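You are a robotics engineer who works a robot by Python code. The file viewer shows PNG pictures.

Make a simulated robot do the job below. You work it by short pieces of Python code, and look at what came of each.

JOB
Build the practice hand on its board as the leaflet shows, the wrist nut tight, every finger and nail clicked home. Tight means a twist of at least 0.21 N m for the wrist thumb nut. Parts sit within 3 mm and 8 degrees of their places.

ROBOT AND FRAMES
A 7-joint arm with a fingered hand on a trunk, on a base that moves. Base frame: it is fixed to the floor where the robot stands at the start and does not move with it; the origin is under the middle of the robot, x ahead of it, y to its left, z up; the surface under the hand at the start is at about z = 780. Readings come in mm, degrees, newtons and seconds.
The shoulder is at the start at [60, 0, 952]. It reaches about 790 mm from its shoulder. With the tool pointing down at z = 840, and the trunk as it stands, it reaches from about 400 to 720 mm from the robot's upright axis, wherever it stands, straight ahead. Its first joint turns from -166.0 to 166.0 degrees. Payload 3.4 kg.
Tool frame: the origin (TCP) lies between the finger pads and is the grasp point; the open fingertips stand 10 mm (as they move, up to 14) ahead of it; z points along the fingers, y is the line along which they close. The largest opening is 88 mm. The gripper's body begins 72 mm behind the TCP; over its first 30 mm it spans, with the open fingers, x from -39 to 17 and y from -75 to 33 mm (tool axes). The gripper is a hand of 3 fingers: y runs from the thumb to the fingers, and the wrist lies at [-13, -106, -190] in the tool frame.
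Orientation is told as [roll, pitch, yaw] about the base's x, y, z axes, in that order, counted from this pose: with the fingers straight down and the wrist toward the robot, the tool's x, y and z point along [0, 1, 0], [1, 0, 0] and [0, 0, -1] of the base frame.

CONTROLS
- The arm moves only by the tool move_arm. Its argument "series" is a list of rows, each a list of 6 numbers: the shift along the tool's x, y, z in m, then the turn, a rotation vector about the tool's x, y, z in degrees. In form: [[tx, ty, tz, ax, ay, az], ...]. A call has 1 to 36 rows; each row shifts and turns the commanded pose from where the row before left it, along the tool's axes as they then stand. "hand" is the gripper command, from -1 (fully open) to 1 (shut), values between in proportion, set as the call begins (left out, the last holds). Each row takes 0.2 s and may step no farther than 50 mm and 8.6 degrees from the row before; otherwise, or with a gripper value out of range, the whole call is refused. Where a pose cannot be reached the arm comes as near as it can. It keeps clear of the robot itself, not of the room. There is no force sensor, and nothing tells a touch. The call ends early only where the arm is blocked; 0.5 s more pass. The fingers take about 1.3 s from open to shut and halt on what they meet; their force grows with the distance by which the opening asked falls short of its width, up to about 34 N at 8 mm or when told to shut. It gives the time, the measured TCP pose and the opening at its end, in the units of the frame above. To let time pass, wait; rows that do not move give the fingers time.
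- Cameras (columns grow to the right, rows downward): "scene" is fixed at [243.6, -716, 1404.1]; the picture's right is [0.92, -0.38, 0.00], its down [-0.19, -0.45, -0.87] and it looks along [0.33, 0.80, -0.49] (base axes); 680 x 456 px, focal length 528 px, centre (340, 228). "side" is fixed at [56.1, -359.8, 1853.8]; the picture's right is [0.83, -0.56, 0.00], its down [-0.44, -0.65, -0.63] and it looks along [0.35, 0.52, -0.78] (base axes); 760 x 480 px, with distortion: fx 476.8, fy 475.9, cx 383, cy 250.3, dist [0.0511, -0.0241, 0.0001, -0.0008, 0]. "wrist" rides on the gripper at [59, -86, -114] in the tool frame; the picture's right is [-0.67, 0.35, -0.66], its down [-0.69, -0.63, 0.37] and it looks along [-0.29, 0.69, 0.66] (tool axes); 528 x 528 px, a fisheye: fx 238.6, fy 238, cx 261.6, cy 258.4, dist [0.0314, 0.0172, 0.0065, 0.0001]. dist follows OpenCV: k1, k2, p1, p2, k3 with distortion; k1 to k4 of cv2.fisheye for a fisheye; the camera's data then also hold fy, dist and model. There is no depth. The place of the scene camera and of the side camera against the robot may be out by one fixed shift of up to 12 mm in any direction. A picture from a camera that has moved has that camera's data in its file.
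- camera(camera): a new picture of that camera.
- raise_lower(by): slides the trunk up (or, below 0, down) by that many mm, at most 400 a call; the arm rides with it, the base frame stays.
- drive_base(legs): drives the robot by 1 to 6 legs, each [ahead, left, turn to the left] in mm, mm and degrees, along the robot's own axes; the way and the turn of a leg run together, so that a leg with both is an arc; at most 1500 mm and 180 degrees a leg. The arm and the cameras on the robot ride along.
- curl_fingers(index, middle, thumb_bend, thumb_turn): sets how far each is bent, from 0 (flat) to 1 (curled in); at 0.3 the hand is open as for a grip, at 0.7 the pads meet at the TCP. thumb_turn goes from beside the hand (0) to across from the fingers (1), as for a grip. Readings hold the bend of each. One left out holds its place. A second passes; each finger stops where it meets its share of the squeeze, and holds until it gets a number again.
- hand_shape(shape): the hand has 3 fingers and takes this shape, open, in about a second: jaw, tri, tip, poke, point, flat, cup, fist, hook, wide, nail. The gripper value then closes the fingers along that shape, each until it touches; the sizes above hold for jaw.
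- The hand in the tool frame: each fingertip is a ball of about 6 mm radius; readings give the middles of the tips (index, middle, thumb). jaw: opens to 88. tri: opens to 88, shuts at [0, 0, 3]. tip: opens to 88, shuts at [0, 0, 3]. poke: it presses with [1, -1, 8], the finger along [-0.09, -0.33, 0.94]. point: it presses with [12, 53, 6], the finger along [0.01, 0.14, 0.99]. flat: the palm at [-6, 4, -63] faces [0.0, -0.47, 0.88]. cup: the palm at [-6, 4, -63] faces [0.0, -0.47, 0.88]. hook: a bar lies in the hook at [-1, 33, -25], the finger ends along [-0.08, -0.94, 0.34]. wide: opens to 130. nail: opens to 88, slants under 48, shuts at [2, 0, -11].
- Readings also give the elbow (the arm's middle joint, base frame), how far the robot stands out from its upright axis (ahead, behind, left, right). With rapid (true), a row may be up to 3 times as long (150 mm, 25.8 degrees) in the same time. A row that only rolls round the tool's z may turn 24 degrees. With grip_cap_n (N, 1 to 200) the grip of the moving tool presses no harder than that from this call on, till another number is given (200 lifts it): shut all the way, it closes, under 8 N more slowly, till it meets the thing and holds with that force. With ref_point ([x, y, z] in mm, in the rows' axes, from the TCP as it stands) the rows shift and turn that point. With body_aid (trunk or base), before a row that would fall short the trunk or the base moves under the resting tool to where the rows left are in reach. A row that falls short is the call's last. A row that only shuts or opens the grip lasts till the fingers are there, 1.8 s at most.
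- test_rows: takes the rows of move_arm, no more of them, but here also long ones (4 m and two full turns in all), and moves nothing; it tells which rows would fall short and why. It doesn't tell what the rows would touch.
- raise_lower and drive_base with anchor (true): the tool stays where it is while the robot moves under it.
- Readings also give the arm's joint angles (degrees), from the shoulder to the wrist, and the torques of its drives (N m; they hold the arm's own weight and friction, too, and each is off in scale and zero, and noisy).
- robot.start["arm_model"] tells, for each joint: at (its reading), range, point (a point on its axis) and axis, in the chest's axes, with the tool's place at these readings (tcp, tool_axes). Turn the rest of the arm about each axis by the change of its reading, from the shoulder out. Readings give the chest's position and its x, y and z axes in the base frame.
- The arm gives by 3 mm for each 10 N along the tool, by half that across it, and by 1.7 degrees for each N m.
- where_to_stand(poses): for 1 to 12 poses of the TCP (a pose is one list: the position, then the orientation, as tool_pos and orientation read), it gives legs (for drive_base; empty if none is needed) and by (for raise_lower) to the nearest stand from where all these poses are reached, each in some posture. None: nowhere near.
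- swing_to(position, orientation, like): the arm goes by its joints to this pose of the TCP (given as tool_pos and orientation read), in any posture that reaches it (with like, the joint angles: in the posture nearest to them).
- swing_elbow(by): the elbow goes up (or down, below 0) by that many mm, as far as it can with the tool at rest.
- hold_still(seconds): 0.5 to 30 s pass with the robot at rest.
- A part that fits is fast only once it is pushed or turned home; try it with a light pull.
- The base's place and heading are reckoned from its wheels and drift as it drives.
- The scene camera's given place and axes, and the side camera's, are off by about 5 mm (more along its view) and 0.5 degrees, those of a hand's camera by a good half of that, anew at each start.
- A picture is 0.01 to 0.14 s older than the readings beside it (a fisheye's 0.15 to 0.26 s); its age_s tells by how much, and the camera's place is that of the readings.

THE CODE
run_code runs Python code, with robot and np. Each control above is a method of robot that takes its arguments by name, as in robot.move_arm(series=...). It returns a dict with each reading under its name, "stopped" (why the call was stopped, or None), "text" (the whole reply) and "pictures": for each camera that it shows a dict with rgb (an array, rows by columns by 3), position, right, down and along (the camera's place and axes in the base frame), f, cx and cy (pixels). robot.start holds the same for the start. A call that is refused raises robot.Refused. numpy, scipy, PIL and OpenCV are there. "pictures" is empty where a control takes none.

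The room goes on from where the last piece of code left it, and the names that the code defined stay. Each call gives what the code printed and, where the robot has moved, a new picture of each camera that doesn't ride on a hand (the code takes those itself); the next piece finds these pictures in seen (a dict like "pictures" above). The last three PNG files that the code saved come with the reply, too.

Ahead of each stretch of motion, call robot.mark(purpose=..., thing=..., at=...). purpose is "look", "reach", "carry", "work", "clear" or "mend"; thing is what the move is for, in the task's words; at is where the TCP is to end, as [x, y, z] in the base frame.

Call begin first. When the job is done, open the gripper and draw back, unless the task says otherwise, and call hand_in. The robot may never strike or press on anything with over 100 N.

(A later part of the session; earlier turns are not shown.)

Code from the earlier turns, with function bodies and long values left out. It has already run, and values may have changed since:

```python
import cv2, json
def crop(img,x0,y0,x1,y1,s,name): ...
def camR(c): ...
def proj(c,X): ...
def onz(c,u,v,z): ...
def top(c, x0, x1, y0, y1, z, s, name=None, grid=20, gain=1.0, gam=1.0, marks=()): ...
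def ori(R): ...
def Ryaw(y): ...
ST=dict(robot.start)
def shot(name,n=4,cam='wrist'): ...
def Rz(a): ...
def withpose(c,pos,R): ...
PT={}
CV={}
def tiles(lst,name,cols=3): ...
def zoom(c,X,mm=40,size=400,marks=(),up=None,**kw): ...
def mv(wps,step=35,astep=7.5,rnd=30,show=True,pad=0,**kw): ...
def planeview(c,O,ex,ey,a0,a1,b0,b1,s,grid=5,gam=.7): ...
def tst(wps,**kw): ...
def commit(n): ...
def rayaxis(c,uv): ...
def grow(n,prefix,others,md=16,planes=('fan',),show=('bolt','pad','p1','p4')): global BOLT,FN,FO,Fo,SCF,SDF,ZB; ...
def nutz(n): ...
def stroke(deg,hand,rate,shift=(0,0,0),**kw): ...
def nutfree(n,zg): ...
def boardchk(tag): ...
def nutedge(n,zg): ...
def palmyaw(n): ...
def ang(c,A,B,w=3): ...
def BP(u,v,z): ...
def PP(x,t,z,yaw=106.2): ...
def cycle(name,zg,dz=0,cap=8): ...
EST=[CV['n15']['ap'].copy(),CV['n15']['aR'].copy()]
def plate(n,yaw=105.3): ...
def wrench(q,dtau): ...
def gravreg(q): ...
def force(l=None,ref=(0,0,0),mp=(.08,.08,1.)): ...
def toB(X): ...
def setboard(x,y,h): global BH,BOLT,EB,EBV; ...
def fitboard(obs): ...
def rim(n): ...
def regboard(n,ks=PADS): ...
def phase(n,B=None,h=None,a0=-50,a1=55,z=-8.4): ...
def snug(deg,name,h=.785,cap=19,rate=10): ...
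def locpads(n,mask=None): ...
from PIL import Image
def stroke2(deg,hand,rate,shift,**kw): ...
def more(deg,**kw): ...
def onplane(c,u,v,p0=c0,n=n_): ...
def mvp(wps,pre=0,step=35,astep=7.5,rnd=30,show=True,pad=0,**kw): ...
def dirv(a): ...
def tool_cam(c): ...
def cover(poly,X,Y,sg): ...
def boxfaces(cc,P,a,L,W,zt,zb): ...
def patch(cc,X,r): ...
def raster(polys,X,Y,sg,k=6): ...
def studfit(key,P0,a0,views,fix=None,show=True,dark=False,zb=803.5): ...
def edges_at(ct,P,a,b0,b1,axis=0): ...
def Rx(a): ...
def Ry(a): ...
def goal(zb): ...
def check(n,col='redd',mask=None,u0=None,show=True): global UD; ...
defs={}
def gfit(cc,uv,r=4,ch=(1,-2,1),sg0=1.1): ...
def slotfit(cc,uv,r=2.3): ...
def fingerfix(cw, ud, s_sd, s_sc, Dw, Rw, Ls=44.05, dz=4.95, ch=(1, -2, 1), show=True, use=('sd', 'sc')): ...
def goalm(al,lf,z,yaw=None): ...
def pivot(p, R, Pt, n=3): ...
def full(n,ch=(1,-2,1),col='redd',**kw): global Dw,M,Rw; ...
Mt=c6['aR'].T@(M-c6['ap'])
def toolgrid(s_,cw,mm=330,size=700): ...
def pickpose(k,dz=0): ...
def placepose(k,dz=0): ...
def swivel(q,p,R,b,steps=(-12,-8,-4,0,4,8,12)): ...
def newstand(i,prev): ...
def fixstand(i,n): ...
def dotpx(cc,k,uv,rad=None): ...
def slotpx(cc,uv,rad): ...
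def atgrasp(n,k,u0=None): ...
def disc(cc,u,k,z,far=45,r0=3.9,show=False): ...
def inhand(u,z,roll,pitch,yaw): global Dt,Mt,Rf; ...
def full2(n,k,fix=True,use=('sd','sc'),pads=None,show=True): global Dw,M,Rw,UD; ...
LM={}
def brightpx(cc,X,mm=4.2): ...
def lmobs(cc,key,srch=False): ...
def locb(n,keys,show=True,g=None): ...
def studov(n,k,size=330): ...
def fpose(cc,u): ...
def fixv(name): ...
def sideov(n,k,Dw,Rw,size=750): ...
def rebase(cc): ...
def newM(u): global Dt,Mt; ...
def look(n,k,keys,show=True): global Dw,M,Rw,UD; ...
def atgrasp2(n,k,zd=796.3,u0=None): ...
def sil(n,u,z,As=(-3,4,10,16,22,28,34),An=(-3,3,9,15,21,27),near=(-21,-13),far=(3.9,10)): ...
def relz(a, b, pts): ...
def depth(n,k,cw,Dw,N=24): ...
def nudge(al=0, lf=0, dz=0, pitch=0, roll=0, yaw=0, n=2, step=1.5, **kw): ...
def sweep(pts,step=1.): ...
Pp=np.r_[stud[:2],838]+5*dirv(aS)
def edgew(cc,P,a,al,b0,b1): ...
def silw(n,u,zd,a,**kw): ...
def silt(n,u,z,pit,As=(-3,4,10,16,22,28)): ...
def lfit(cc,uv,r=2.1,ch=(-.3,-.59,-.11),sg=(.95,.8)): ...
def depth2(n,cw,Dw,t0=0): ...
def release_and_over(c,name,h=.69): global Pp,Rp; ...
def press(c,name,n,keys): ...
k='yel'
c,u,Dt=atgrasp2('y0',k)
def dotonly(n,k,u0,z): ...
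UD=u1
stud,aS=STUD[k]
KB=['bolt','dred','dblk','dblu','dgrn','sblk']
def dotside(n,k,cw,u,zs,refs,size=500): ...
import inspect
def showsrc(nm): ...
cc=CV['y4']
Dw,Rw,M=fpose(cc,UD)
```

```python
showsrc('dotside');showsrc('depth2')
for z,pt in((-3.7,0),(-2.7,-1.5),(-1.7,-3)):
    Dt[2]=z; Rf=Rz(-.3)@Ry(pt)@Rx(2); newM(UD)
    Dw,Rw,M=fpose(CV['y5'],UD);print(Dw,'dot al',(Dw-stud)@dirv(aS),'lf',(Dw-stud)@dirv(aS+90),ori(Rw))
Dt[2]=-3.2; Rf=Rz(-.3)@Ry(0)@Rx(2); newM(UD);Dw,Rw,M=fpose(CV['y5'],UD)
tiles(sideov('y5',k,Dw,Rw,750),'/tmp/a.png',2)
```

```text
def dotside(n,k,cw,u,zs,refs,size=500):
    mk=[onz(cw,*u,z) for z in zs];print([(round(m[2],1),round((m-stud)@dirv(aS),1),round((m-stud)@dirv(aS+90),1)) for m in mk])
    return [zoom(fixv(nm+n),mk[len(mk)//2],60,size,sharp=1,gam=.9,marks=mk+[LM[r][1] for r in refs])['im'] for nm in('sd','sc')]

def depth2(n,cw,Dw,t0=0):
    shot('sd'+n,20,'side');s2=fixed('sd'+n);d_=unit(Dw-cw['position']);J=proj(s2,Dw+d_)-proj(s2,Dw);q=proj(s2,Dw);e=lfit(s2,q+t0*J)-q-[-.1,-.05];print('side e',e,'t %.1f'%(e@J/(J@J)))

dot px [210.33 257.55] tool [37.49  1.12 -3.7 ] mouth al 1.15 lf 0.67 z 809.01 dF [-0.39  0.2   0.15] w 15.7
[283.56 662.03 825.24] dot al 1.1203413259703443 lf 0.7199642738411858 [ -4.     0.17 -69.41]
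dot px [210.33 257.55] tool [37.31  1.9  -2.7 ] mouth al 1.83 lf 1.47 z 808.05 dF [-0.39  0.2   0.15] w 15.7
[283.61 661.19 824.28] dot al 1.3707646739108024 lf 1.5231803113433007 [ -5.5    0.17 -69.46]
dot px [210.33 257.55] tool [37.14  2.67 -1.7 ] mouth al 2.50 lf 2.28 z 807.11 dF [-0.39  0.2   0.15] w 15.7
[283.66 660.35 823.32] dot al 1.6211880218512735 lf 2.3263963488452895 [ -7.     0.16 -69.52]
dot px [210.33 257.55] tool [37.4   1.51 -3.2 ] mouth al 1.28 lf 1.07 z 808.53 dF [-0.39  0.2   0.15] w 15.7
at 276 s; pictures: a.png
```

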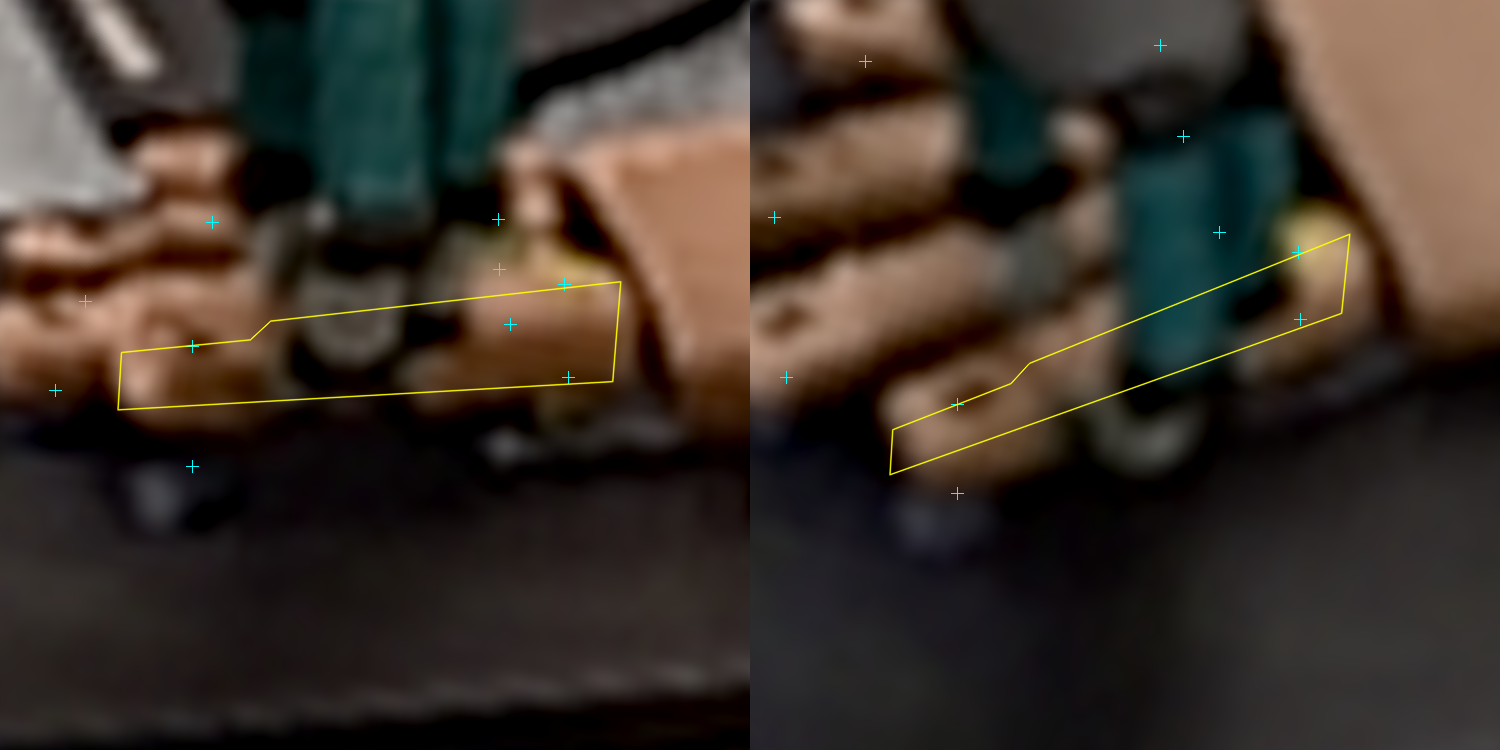

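```python
Dt[2]=-3.7; Rf=Rz(-.3)@Ry(0)@Rx(2); newM(UD)
robot.mark(purpose='carry',thing='index finger',at=[247.5,649.5,817.5])
nudge(al=-.4,lf=0,dz=-4.0,pitch=3.3,n=3)
c=look('y6',k,KB);print('dot',Dw,'al',(Dw-stud)@dirv(aS),'lf',(Dw-stud)@dirv(aS+90))
```

```text
t 277.7 pos [246.9, 646.0, 818.6] ori [-1.2, -2.1, -69.8] w 15.4 stop None 
  q [68.8, -30.5, 108.7, 122.8, -4.1, 68.7, 121.3] base [-19.6, 444.8, 12.9] trunk [-425.0, 165.0]
y6 d [-1.77  0.32 -0.13  0.11 -0.11  0.13] sd [0.06 0.09 0.22] {'bolt': (-0.1, 0.0), 'dred': (0.22, 0.12), 'dblk': (0.04, -0.03), 'dblu': (0.01, 0.05), 'dgrn': (-0.07, -0.16), 'sblk': (-0.09, 0.08)} 
  at [247.09 648.6  818.59] [ -1.06  -1.94 -69.64] vs est [-0.98  0.52  0.71]
dot px [209.68 257.81] tool [37.71  0.63 -3.7 ] mouth al 1.41 lf 1.13 z 805.39 dF [-0.17  0.08 -0.82] w 15.4
dot [282.69 661.25 821.61] al 2.207214301725217 lf 1.1477058717615105
at 278 s; pictures: scene, side, a.png
```

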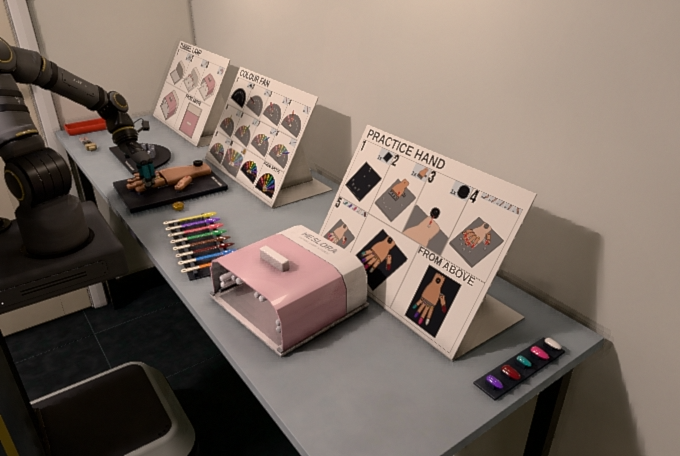

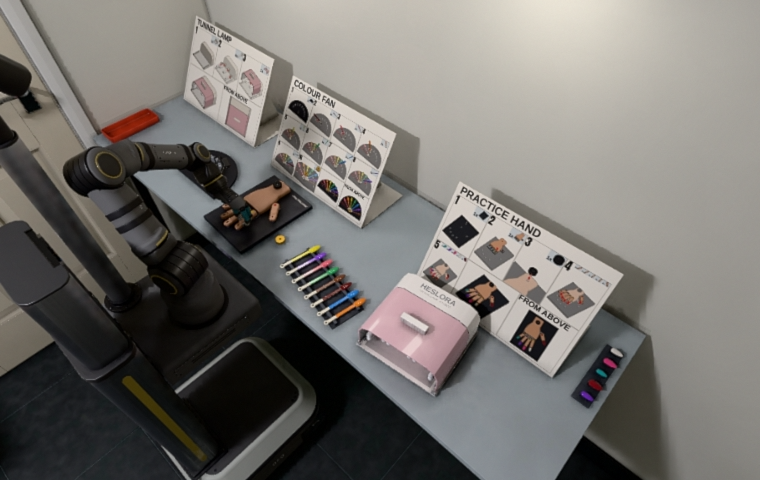

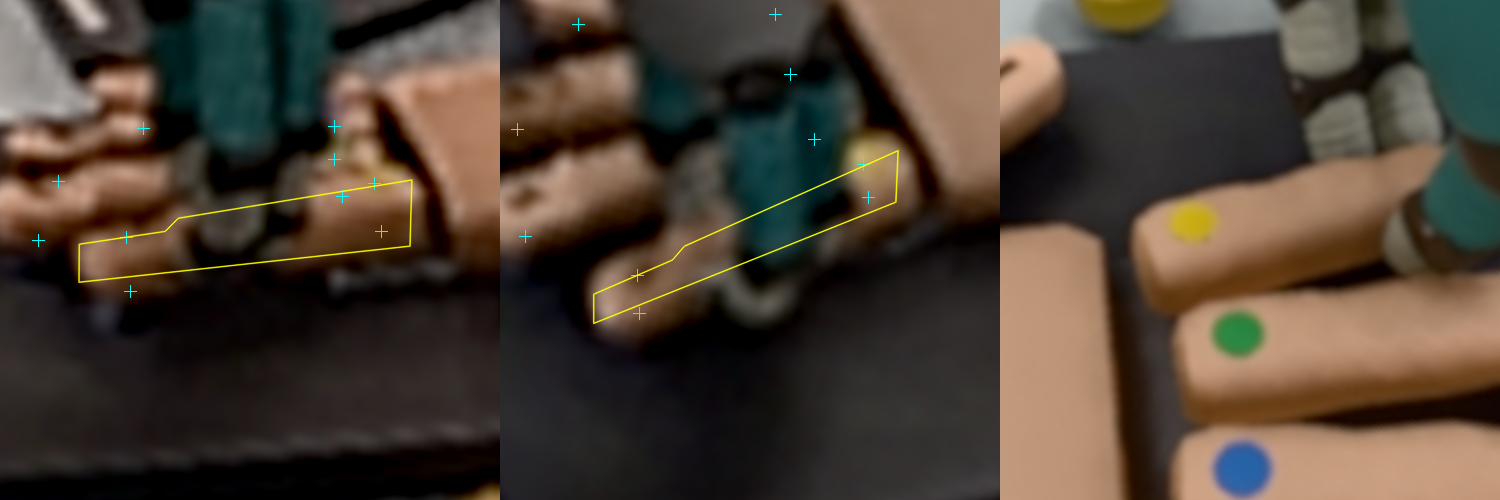

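```python
release_and_over(c,'index finger')
shot('y7',8);c=locb('y7',KB);F0=force()[0]
print('Pp',Pp,'at',c['ap'],'al',(c['ap']-stud)@dirv(aS),'lf',(c['ap']-stud)@dirv(aS+90))
crop(c['rgb'],100,170,340,410,4,'/tmp/a.png')
```

```text
t 279.8 pos [247.0, 644.5, 838.0] ori [-1.2, -2.1, -69.8] w 20.6 stop None 
  q [65.5, -28.1, 104.8, 122.1, -6.1, 71.7, 121.1] base [-19.6, 444.8, 12.9] trunk [-425.0, 165.0]
4 every row is in reach
fingertips at the last pose, as now bent (base frame): [[289.0, 646.0, 834.0], [276.0, 640.0, 834.0], [273.0, 673.0, 835.0]]
t 281.3 pos [279.2, 657.0, 835.4] ori [-0.2, 0.0, -69.4] w 0.0 stop None 
  q [75.1, -30.5, 109.3, 116.8, -4.7, 69.5, 117.1] base [-19.6, 444.8, 12.9] trunk [-425.0, 165.0]
y7 d [-1.42  0.49  0.35  0.05 -0.09  0.08] sd [0.07 0.09 0.2 ] {'bolt': (0.01, 0.06), 'dred': (0.09, -0.02), 'dblk': (0.02, 0.02), 'dblu': (0.01, -0.03), 'dgrn': (-0.17, -0.1), 'sblk': (0.02, 0.26)} 
  at [279.57 660.92 836.04] [ -0.07   0.01 -69.36] vs est [ 0.62  0.51 -0.96]
Pp [278.95 660.42 837.  ] at [279.57 660.92 836.04] al 5.239859983958354 lf 0.3457111772575861
at 282 s; pictures: scene, side, a.png
```

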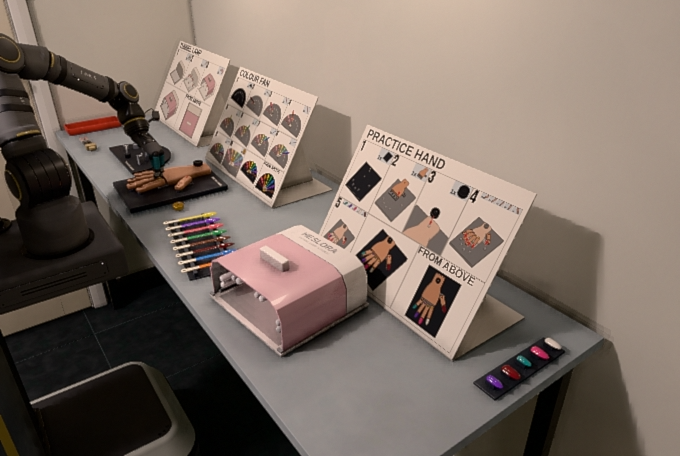

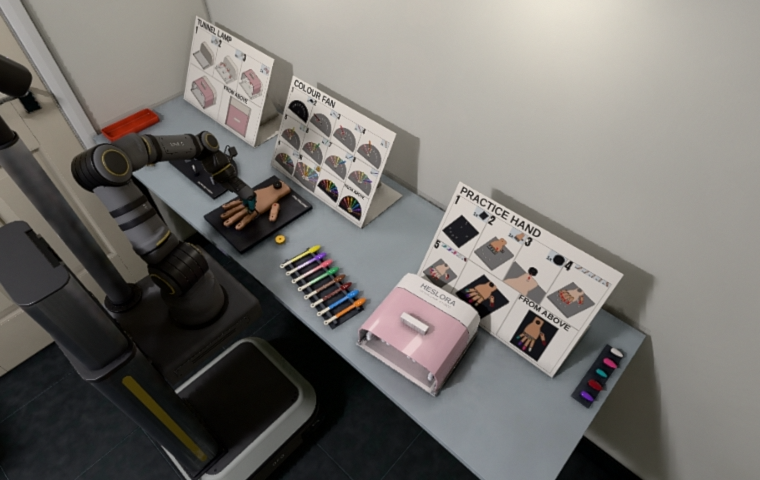

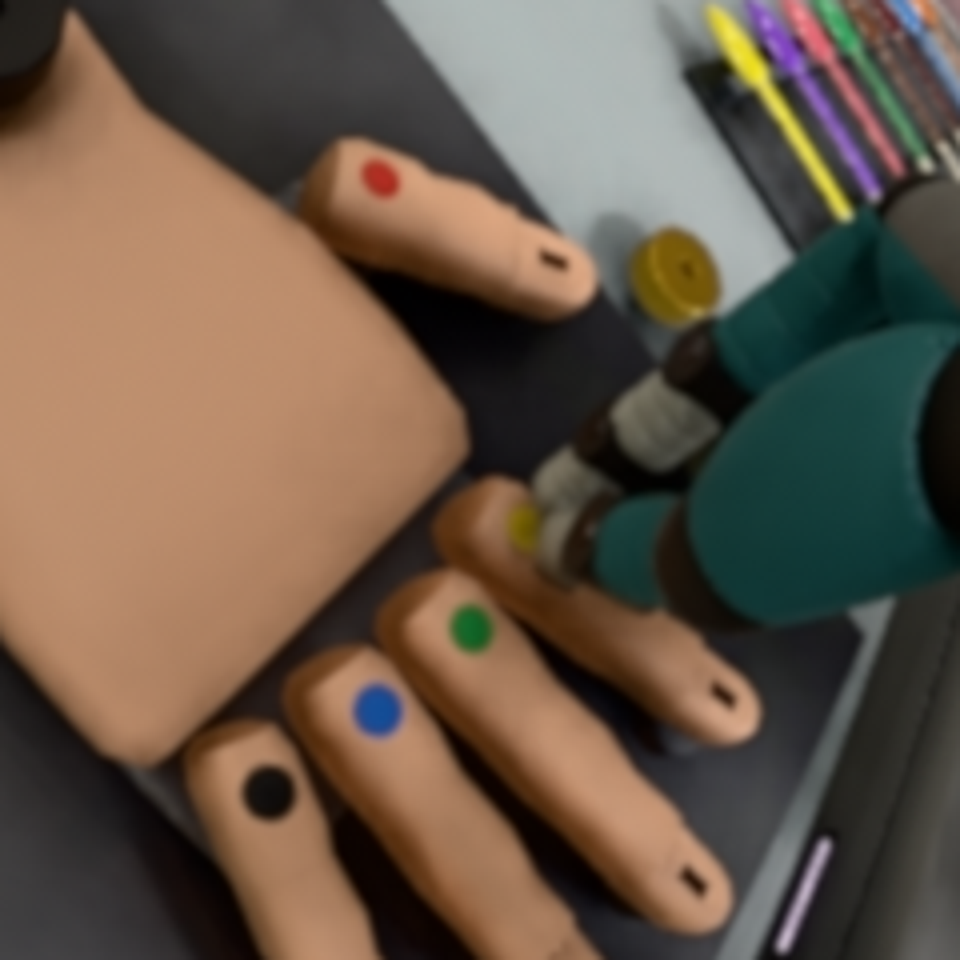

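```python
robot.mark(purpose='work',thing='index finger',at=[279.6,660.9,826.0])
c=press(c,'index finger','y8',KB)
```

```text
t 283.0 pos [280.9, 657.6, 829.6] ori [0.1, -0.1, -69.4] w 0.0 stop None 
  q [76.2, -31.8, 110.3, 117.1, -3.8, 68.1, 116.9] base [-19.6, 444.8, 12.9] trunk [-425.0, 165.0]
press [ -2.71   0.77 -18.03] [[5.3, -1.9, 2.1], [-7.7, 1.1, 2.5], [-0.9, 0.5, -0.1]]
t 284.0 pos [279.6, 658.4, 853.0] ori [-0.1, 0.0, -69.4] w 0.0 stop None 
  q [72.4, -28.9, 105.9, 115.9, -5.9, 72.1, 116.4] base [-19.6, 444.8, 12.9] trunk [-425.0, 165.0]
y8 d [-1.45 -0.22 -0.39  0.03 -0.04  0.19] sd [0.11 0.11 0.22] {'bolt': (0.02, 0.05), 'dred': (0.11, -0.03), 'dblk': (-0.03, 0.0), 'dblu': (0.05, -0.03), 'dgrn': (-0.2, -0.08), 'sblk': (0.06, 0.31)} 
  at [279.98 660.39 852.74] [ -0.05   0.03 -69.26] vs est [ 0.41 -0.54 -0.26]
at 284 s; pictures: scene, side, a.png
```

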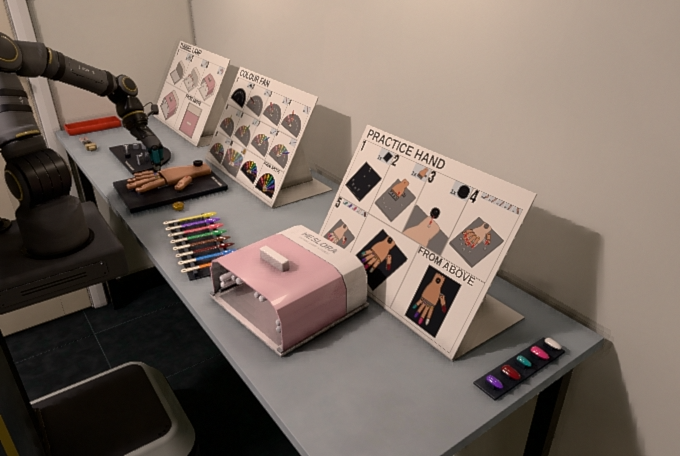

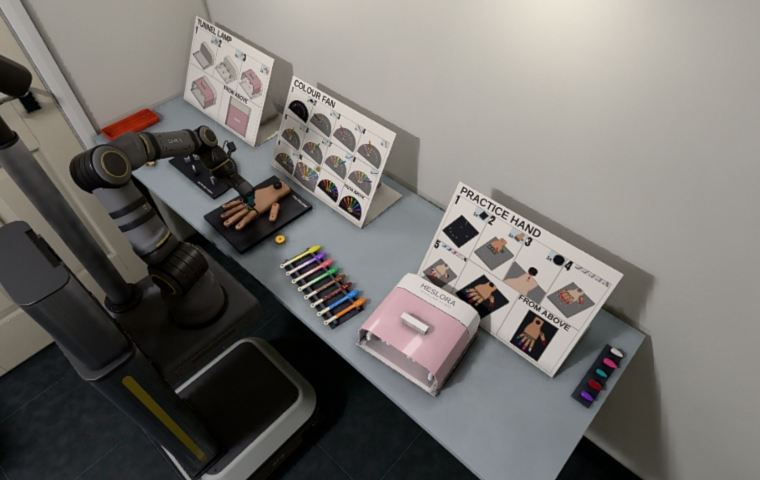

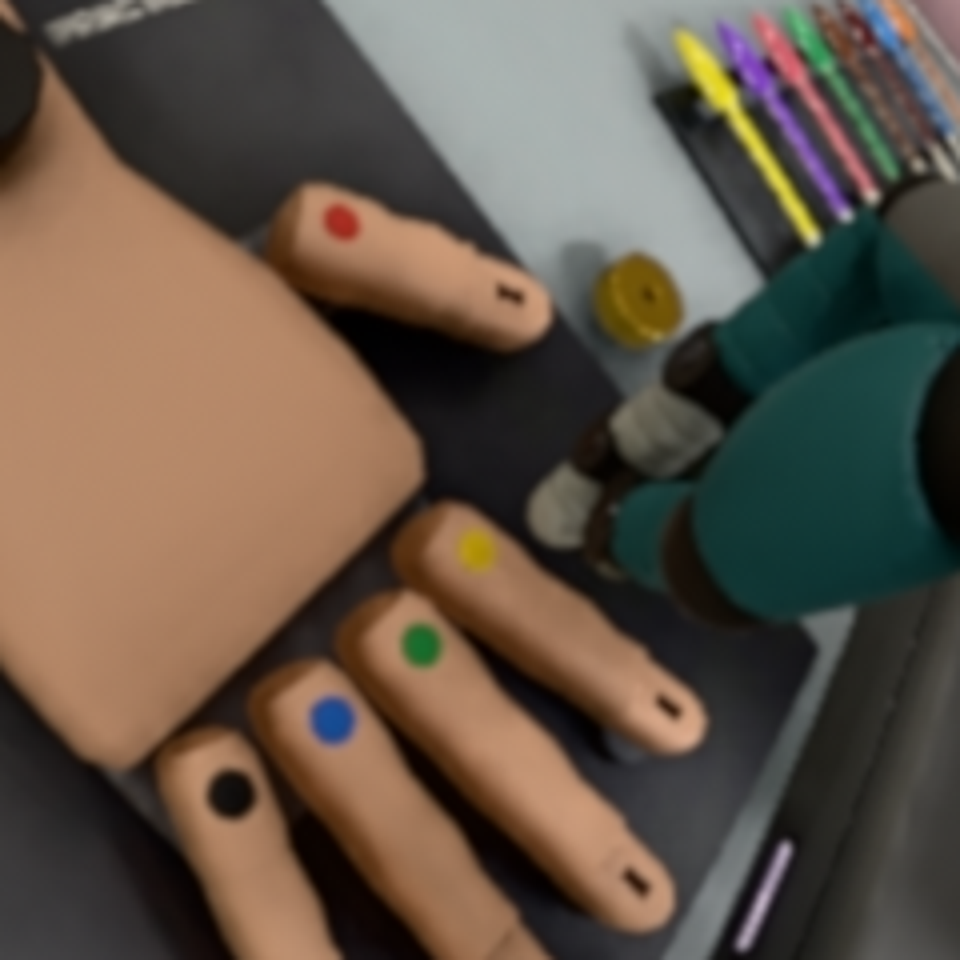

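```python
c=CV['y8']
u=disc(c,proj(c,np.r_[stud[:2],820.4]+1.7*dirv(aS)),'yel',820.4);D=onz(c,*u,820.4);print('dyel',D,'al',(D-stud)@dirv(aS),'lf',(D-stud)@dirv(aS+90))
LM['dyel']=('dot',D,'yel')
for key,dk,a,L in(('syel','dyel',200.7,58.3),('sgrn','dgrn',190.7,68.)):
    X=LM[dk][1]+L*dirv(a);X[2]=815.5
    for n in('y7','y8'):
        cc=CV[n];u=slotpx(cc,proj(cc,X),7);P=onz(cc,*u,815.5);d=P-LM[dk][1];print(key,n,P,'L',np.hypot(*d[:2]),'ang',np.degrees(np.arctan2(d[1],d[0]))%360)
    LM[key]=('slot',P)
im=[top(CV[n],190,370,590,750,815.5,5,grid=10,marks=[LM[q][1] for q in('sred','syel','sgrn','sblu','sblk')]) for n in('y8','y7')]
Image.fromarray(np.hstack(im)).save('/tmp/a.png')
tiles([zoom(fixv(nm+'y6'),np.array([270,680,815.]),200,700,sharp=.7,gam=.8)['im'] for nm in('sc',)]+[zoom(withpose(shot('scy8',12,'scene'),CV['sc0']['position'],camR(CV['sc0'])),np.array([270,680,815.]),200,700,sharp=.7,gam=.8)['im']],'/tmp/b.png',2)
```

```text
dyel [282.83 661.69 820.4 ] al 1.9191783976631764 lf 0.7799672618449995
syel y7 [229.8  638.18 815.5 ] L 58.010858188873115 ang 203.9063707556909
syel y8 [229.54 637.49 815.5 ] L 58.53324069957662 ang 204.42781701422288
sgrn y7 [207.52 670.07 815.5 ] L 68.1170791175566 ang 190.41858945744818
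sgrn y8 [207.4  669.89 815.5 ] L 68.26486139215326 ang 190.5439257179565
at 284 s; pictures: a.png, b.png
```

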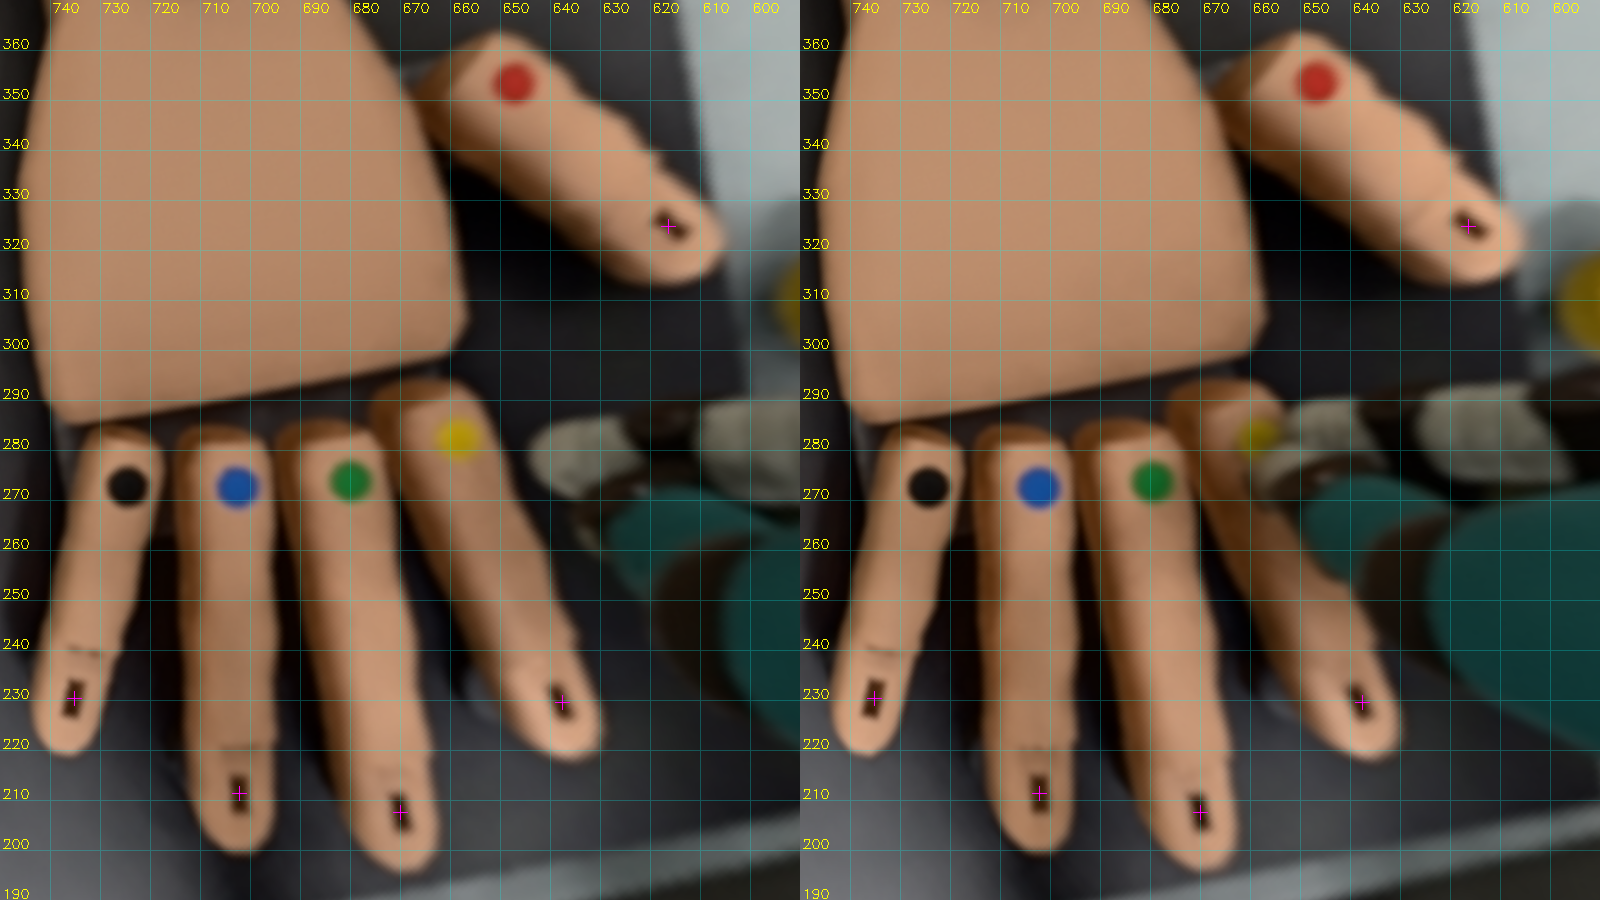

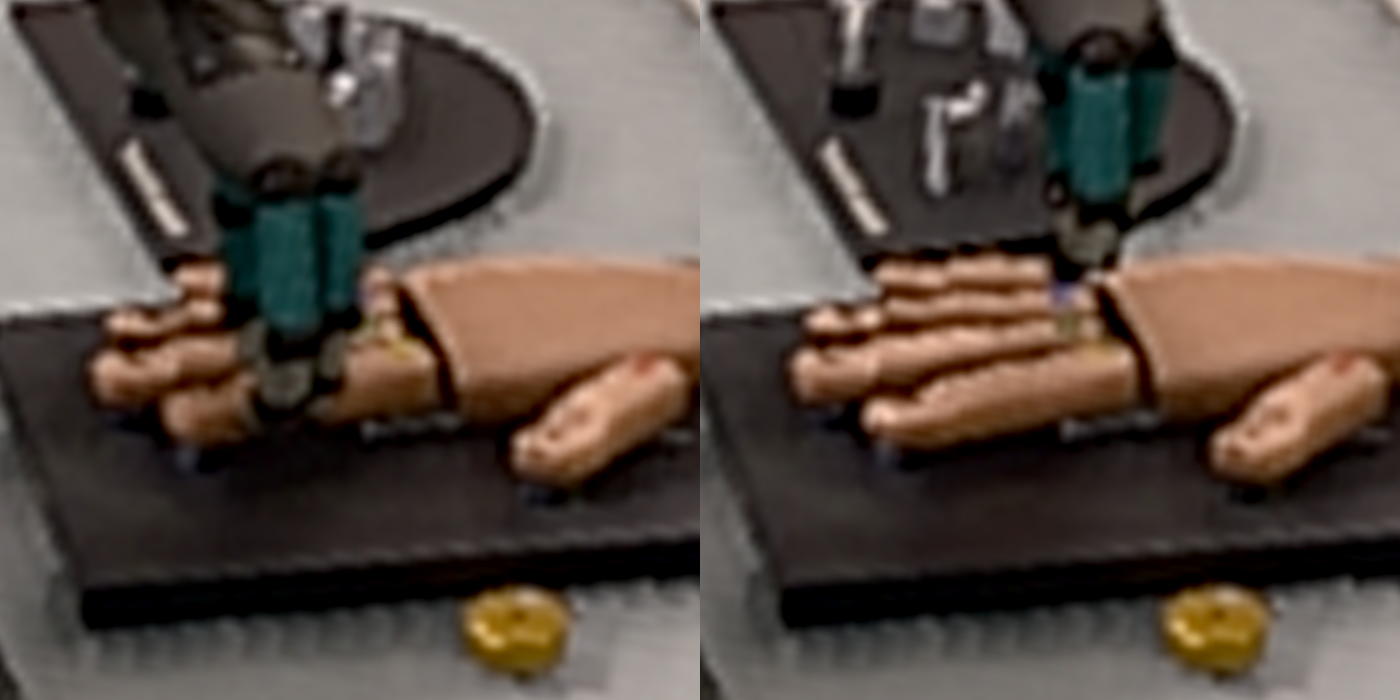

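```python
print({q:PT[q] for q in('B1','B2','B3','B4','Bp')},{q:LM[q][1] for q in('sblk','sblu','sgrn','syel','sred')})
shot('sdy8',24,'side');shot('scy8',24,'scene')
c=CV['y8'];u=proj(c,LM['syel'][1])
mk=[onz(c,*u,z) for z in(815.5,818,820.5)];print(mk)
oth=[LM[q][1] for q in('sblk','sblu','sgrn','sred')]
tiles([zoom(fixv(nm+'y8'),np.array([240,665,815.]),130,800,sharp=1,gam=.8,marks=mk+oth)['im'] for nm in('sc','sd')],'/tmp/a.png',2)
tiles([zoom(fixv(nm+'y8'),np.array([240,665,815.]),130,800,sharp=1,gam=.8)['im'] for nm in('sc','sd')],'/tmp/b.png',2)
```

```text
{'B1': array([231.51, 734.89, 805.06]), 'B2': array([212.22, 704.04, 804.74]), 'B3': array([208.25, 670.63, 804.36]), 'B4': array([228.73, 642.12, 804.33]), 'Bp': array([324.46, 616.21, 804.49])} {'sblk': array([230.29, 735.19, 815.4 ]), 'sblu': array([211.24, 702.05, 815.5 ]), 'sgrn': array([207.4 , 669.89, 815.5 ]), 'syel': array([229.54, 637.49, 815.5 ]), 'sred': array([324.64, 616.31, 815.7 ])}
[array([229.54, 637.49, 815.5 ]), array([230.72, 639.5 , 818.  ]), array([231.9 , 641.51, 820.5 ])]
at 284 s; pictures: a.png, b.png
```

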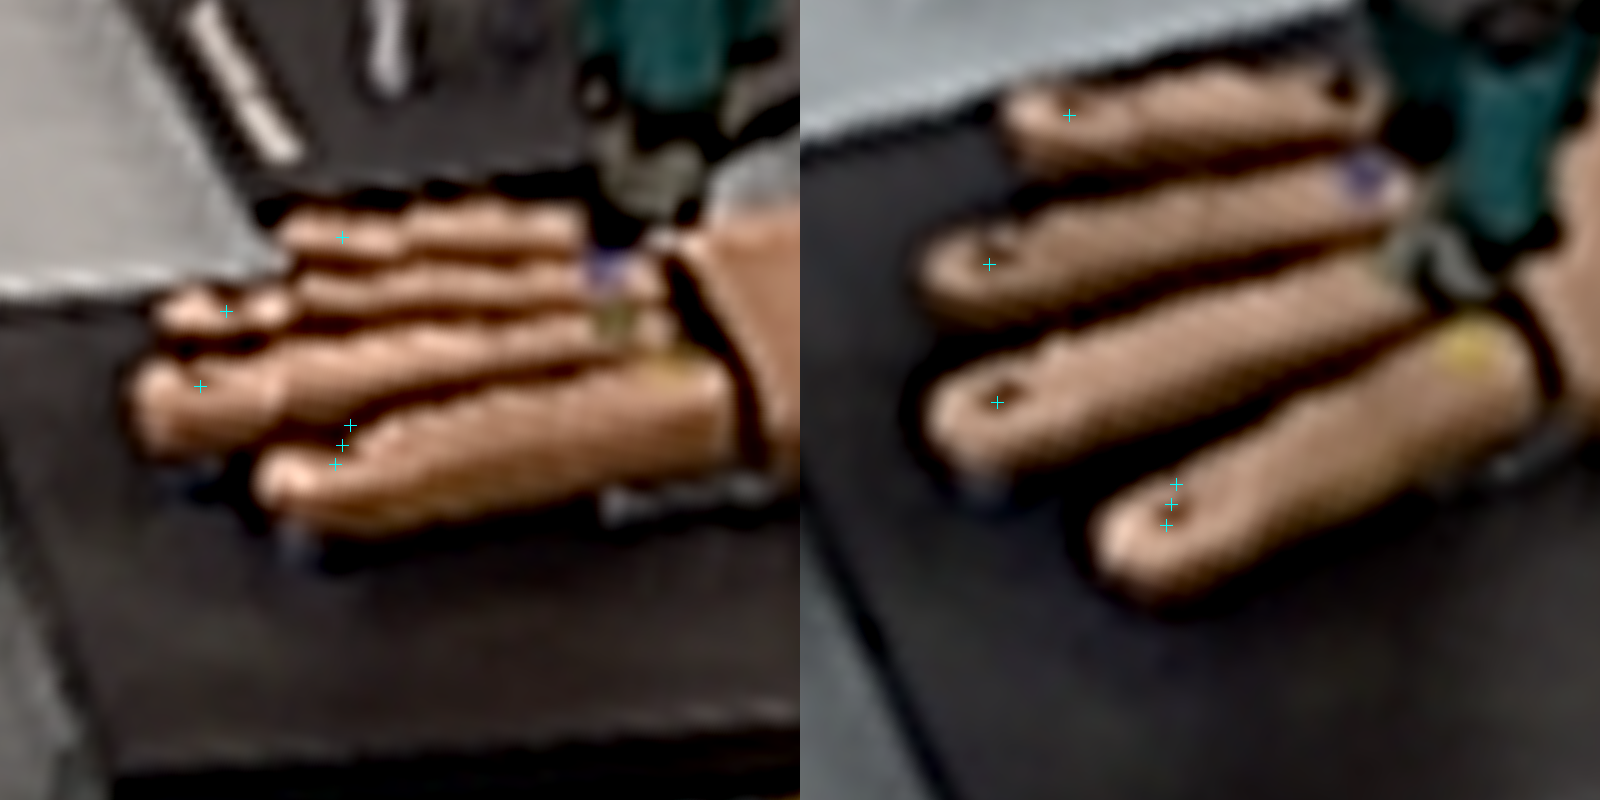

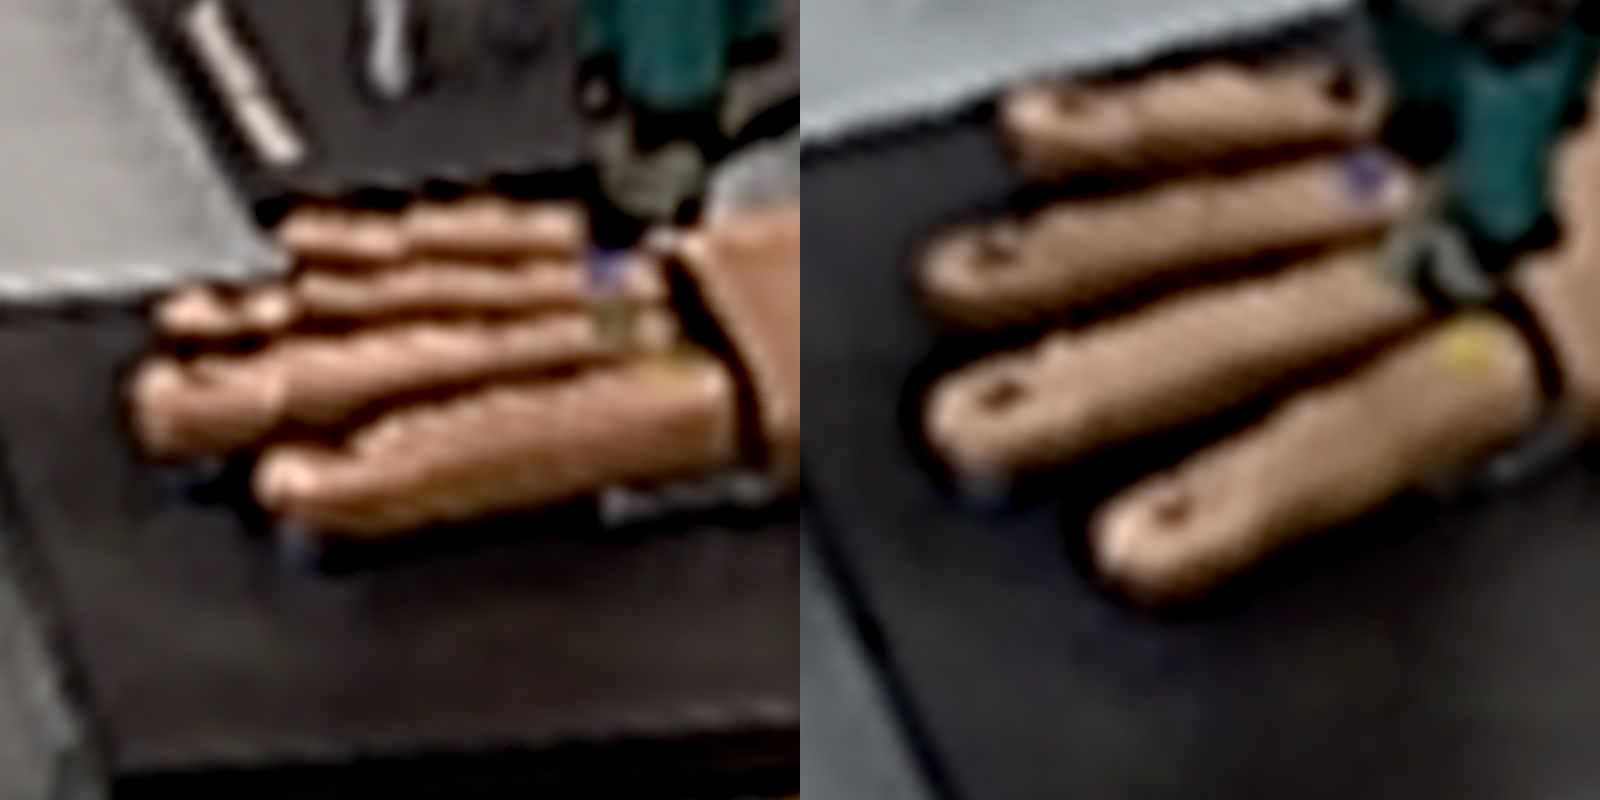

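```python
def strip(n,key,a,L,z=815.5,s=6):
    D=LM[key][1].copy();D[2]=z
    im=planeview(CV[n],D,dirv(a+90),-dirv(a),-20,20,-L-18,16,s,grid=0,gam=.8)
    cv2.line(im,(int(20*s),0),(int(20*s),9999),(0,255,255),1);cv2.putText(im,n,(3,15),0,.6,(255,255,0),1);return im
ims=[strip(n,'dblu',180.3,68) for n in('r9','r10','r11','r12','r13','g8','y8')]
Image.fromarray(np.hstack(ims)).save('/tmp/a.png')
ims=[strip(n,'dgrn',190.1,68) for n in('g5','g6','g7','g8','g9','y7','y8')]
Image.fromarray(np.hstack(ims)).save('/tmp/b.png')
ims=[strip(n,'dblk',167.6,68) for n in('k3','k4','k5','k6','k7','r13','y8')]
Image.fromarray(np.hstack(ims)).save('/tmp/c.png')
```

```text
at 284 s; pictures: a.png, b.png, c.png
```

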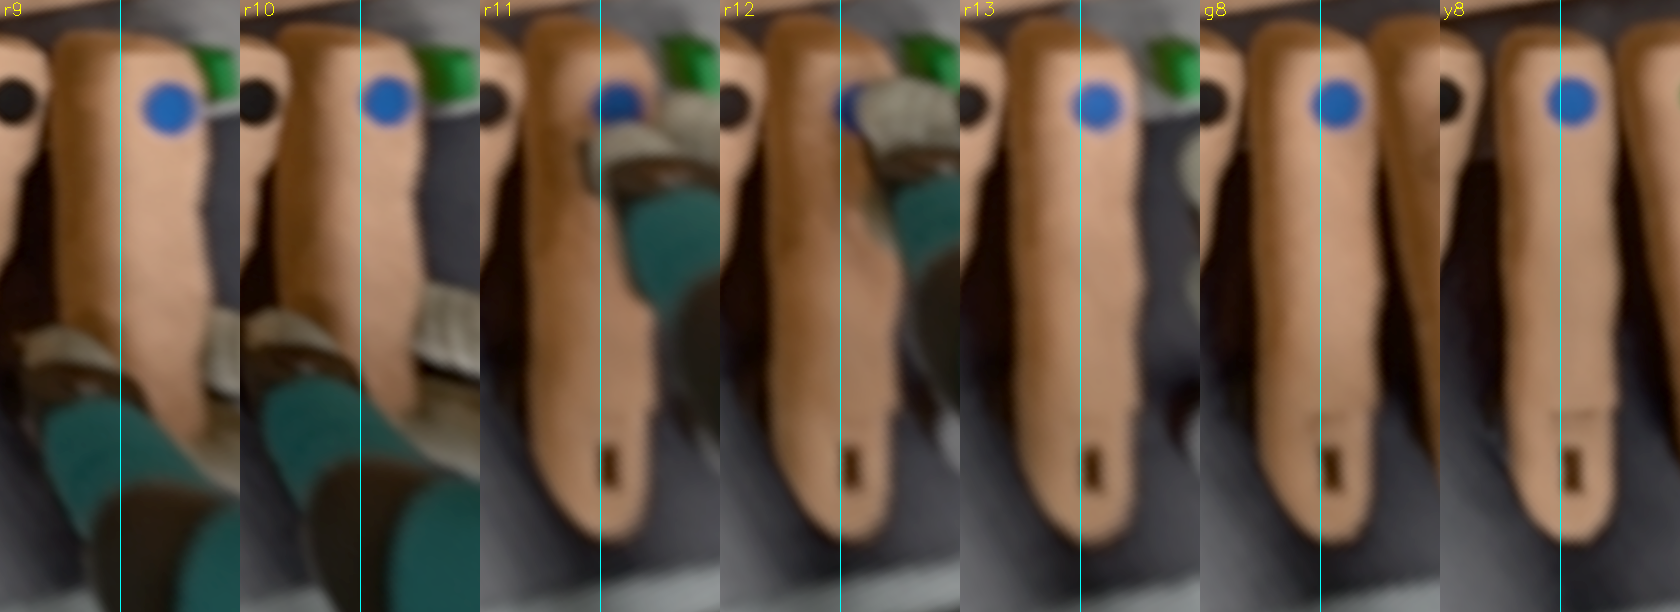

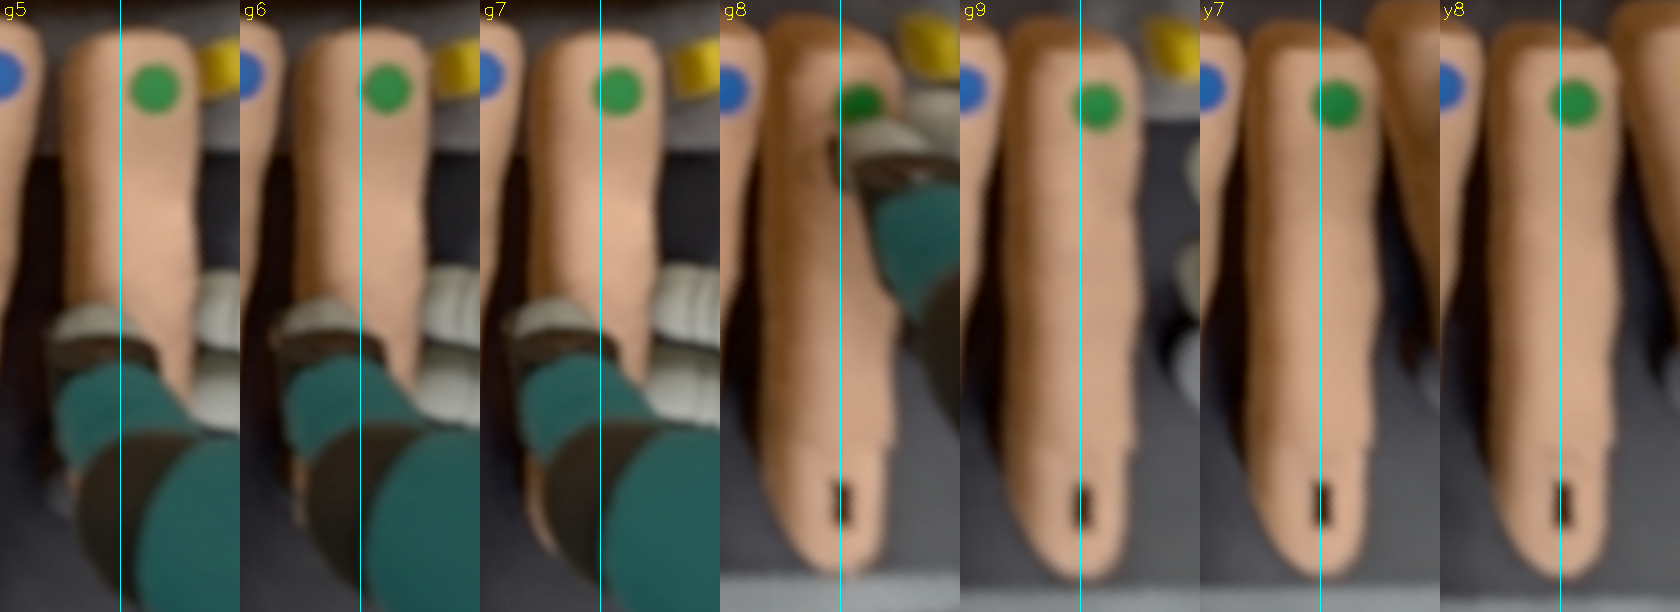

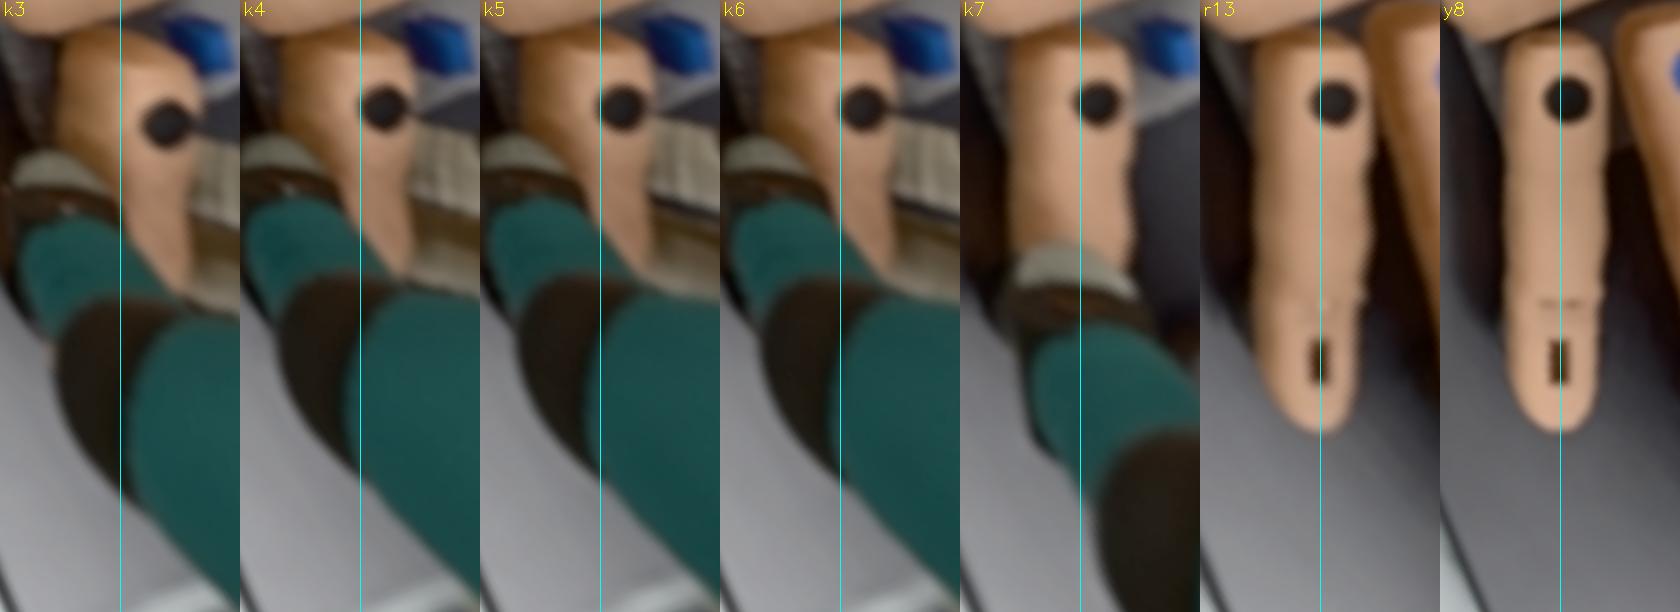

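```python
c=CV['y8'];rebase(c)
aI=204.3;Pg=LM['dyel'][1]+56*dirv(aI)+.6*dirv(aI+90);Pg[2]=816
Rg=Ryaw(-67.0)
wp=[(np.r_[Pg[:2],838],Rg),(np.r_[Pg[:2],830],Rg)]
tst(wp,step=25,rnd=8)
robot.mark(purpose='reach',thing='index finger',at=[float(v) for v in Pg])
mv(wp,step=25,rnd=8,hand=.68,grip_cap_n=5)
KB=['bolt','dred','dblk','dblu','dgrn','dyel','sblk','sblu']
shot('y9',8);c=locb('y9',KB);print(ST['fingertips'],'err',c['ap']-np.r_[Pg[:2],830])
crop(c['rgb'],100,170,340,410,4,'/tmp/a.png')
```

```text
4 every row is in reach
fingertips at the last pose, as now bent (base frame): [[235.0, 640.0, 829.0], [224.0, 631.0, 828.0], [229.0, 634.0, 831.0]]
t 285.4 pos [230.2, 635.2, 831.3] ori [0.1, -0.1, -67.0] w 20.3 stop None 
  q [55.0, -22.4, 98.5, 128.8, -10.0, 68.0, 125.6] base [-19.6, 444.8, 12.9] trunk [-425.0, 165.0]
y9 d [ 0.32  0.94  0.96  0.03 -0.27  0.18] sd [0.07 0.08 0.24] {'bolt': (-0.05, 0.06), 'dred': (0.25, -0.03), 'dblk': (0.02, -0.05), 'dblu': (0.08, -0.06), 'dgrn': (-0.18, -0.15), 'dyel': (-0.16, 0.26), 'sblk': (0.05, 0.06), 'sblu': (0.13, 0.19)} 
  at [232.07 638.69 831.91] [  0.4   -0.21 -66.88] vs est [0.03 0.59 1.91]
[[4.2, 15.6, 2.8], [-8.8, 16.5, 3.3], [-0.1, -16.7, 3.1]] err [0.03 0.59 1.91]
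at 285 s; pictures: scene, side, a.png
```

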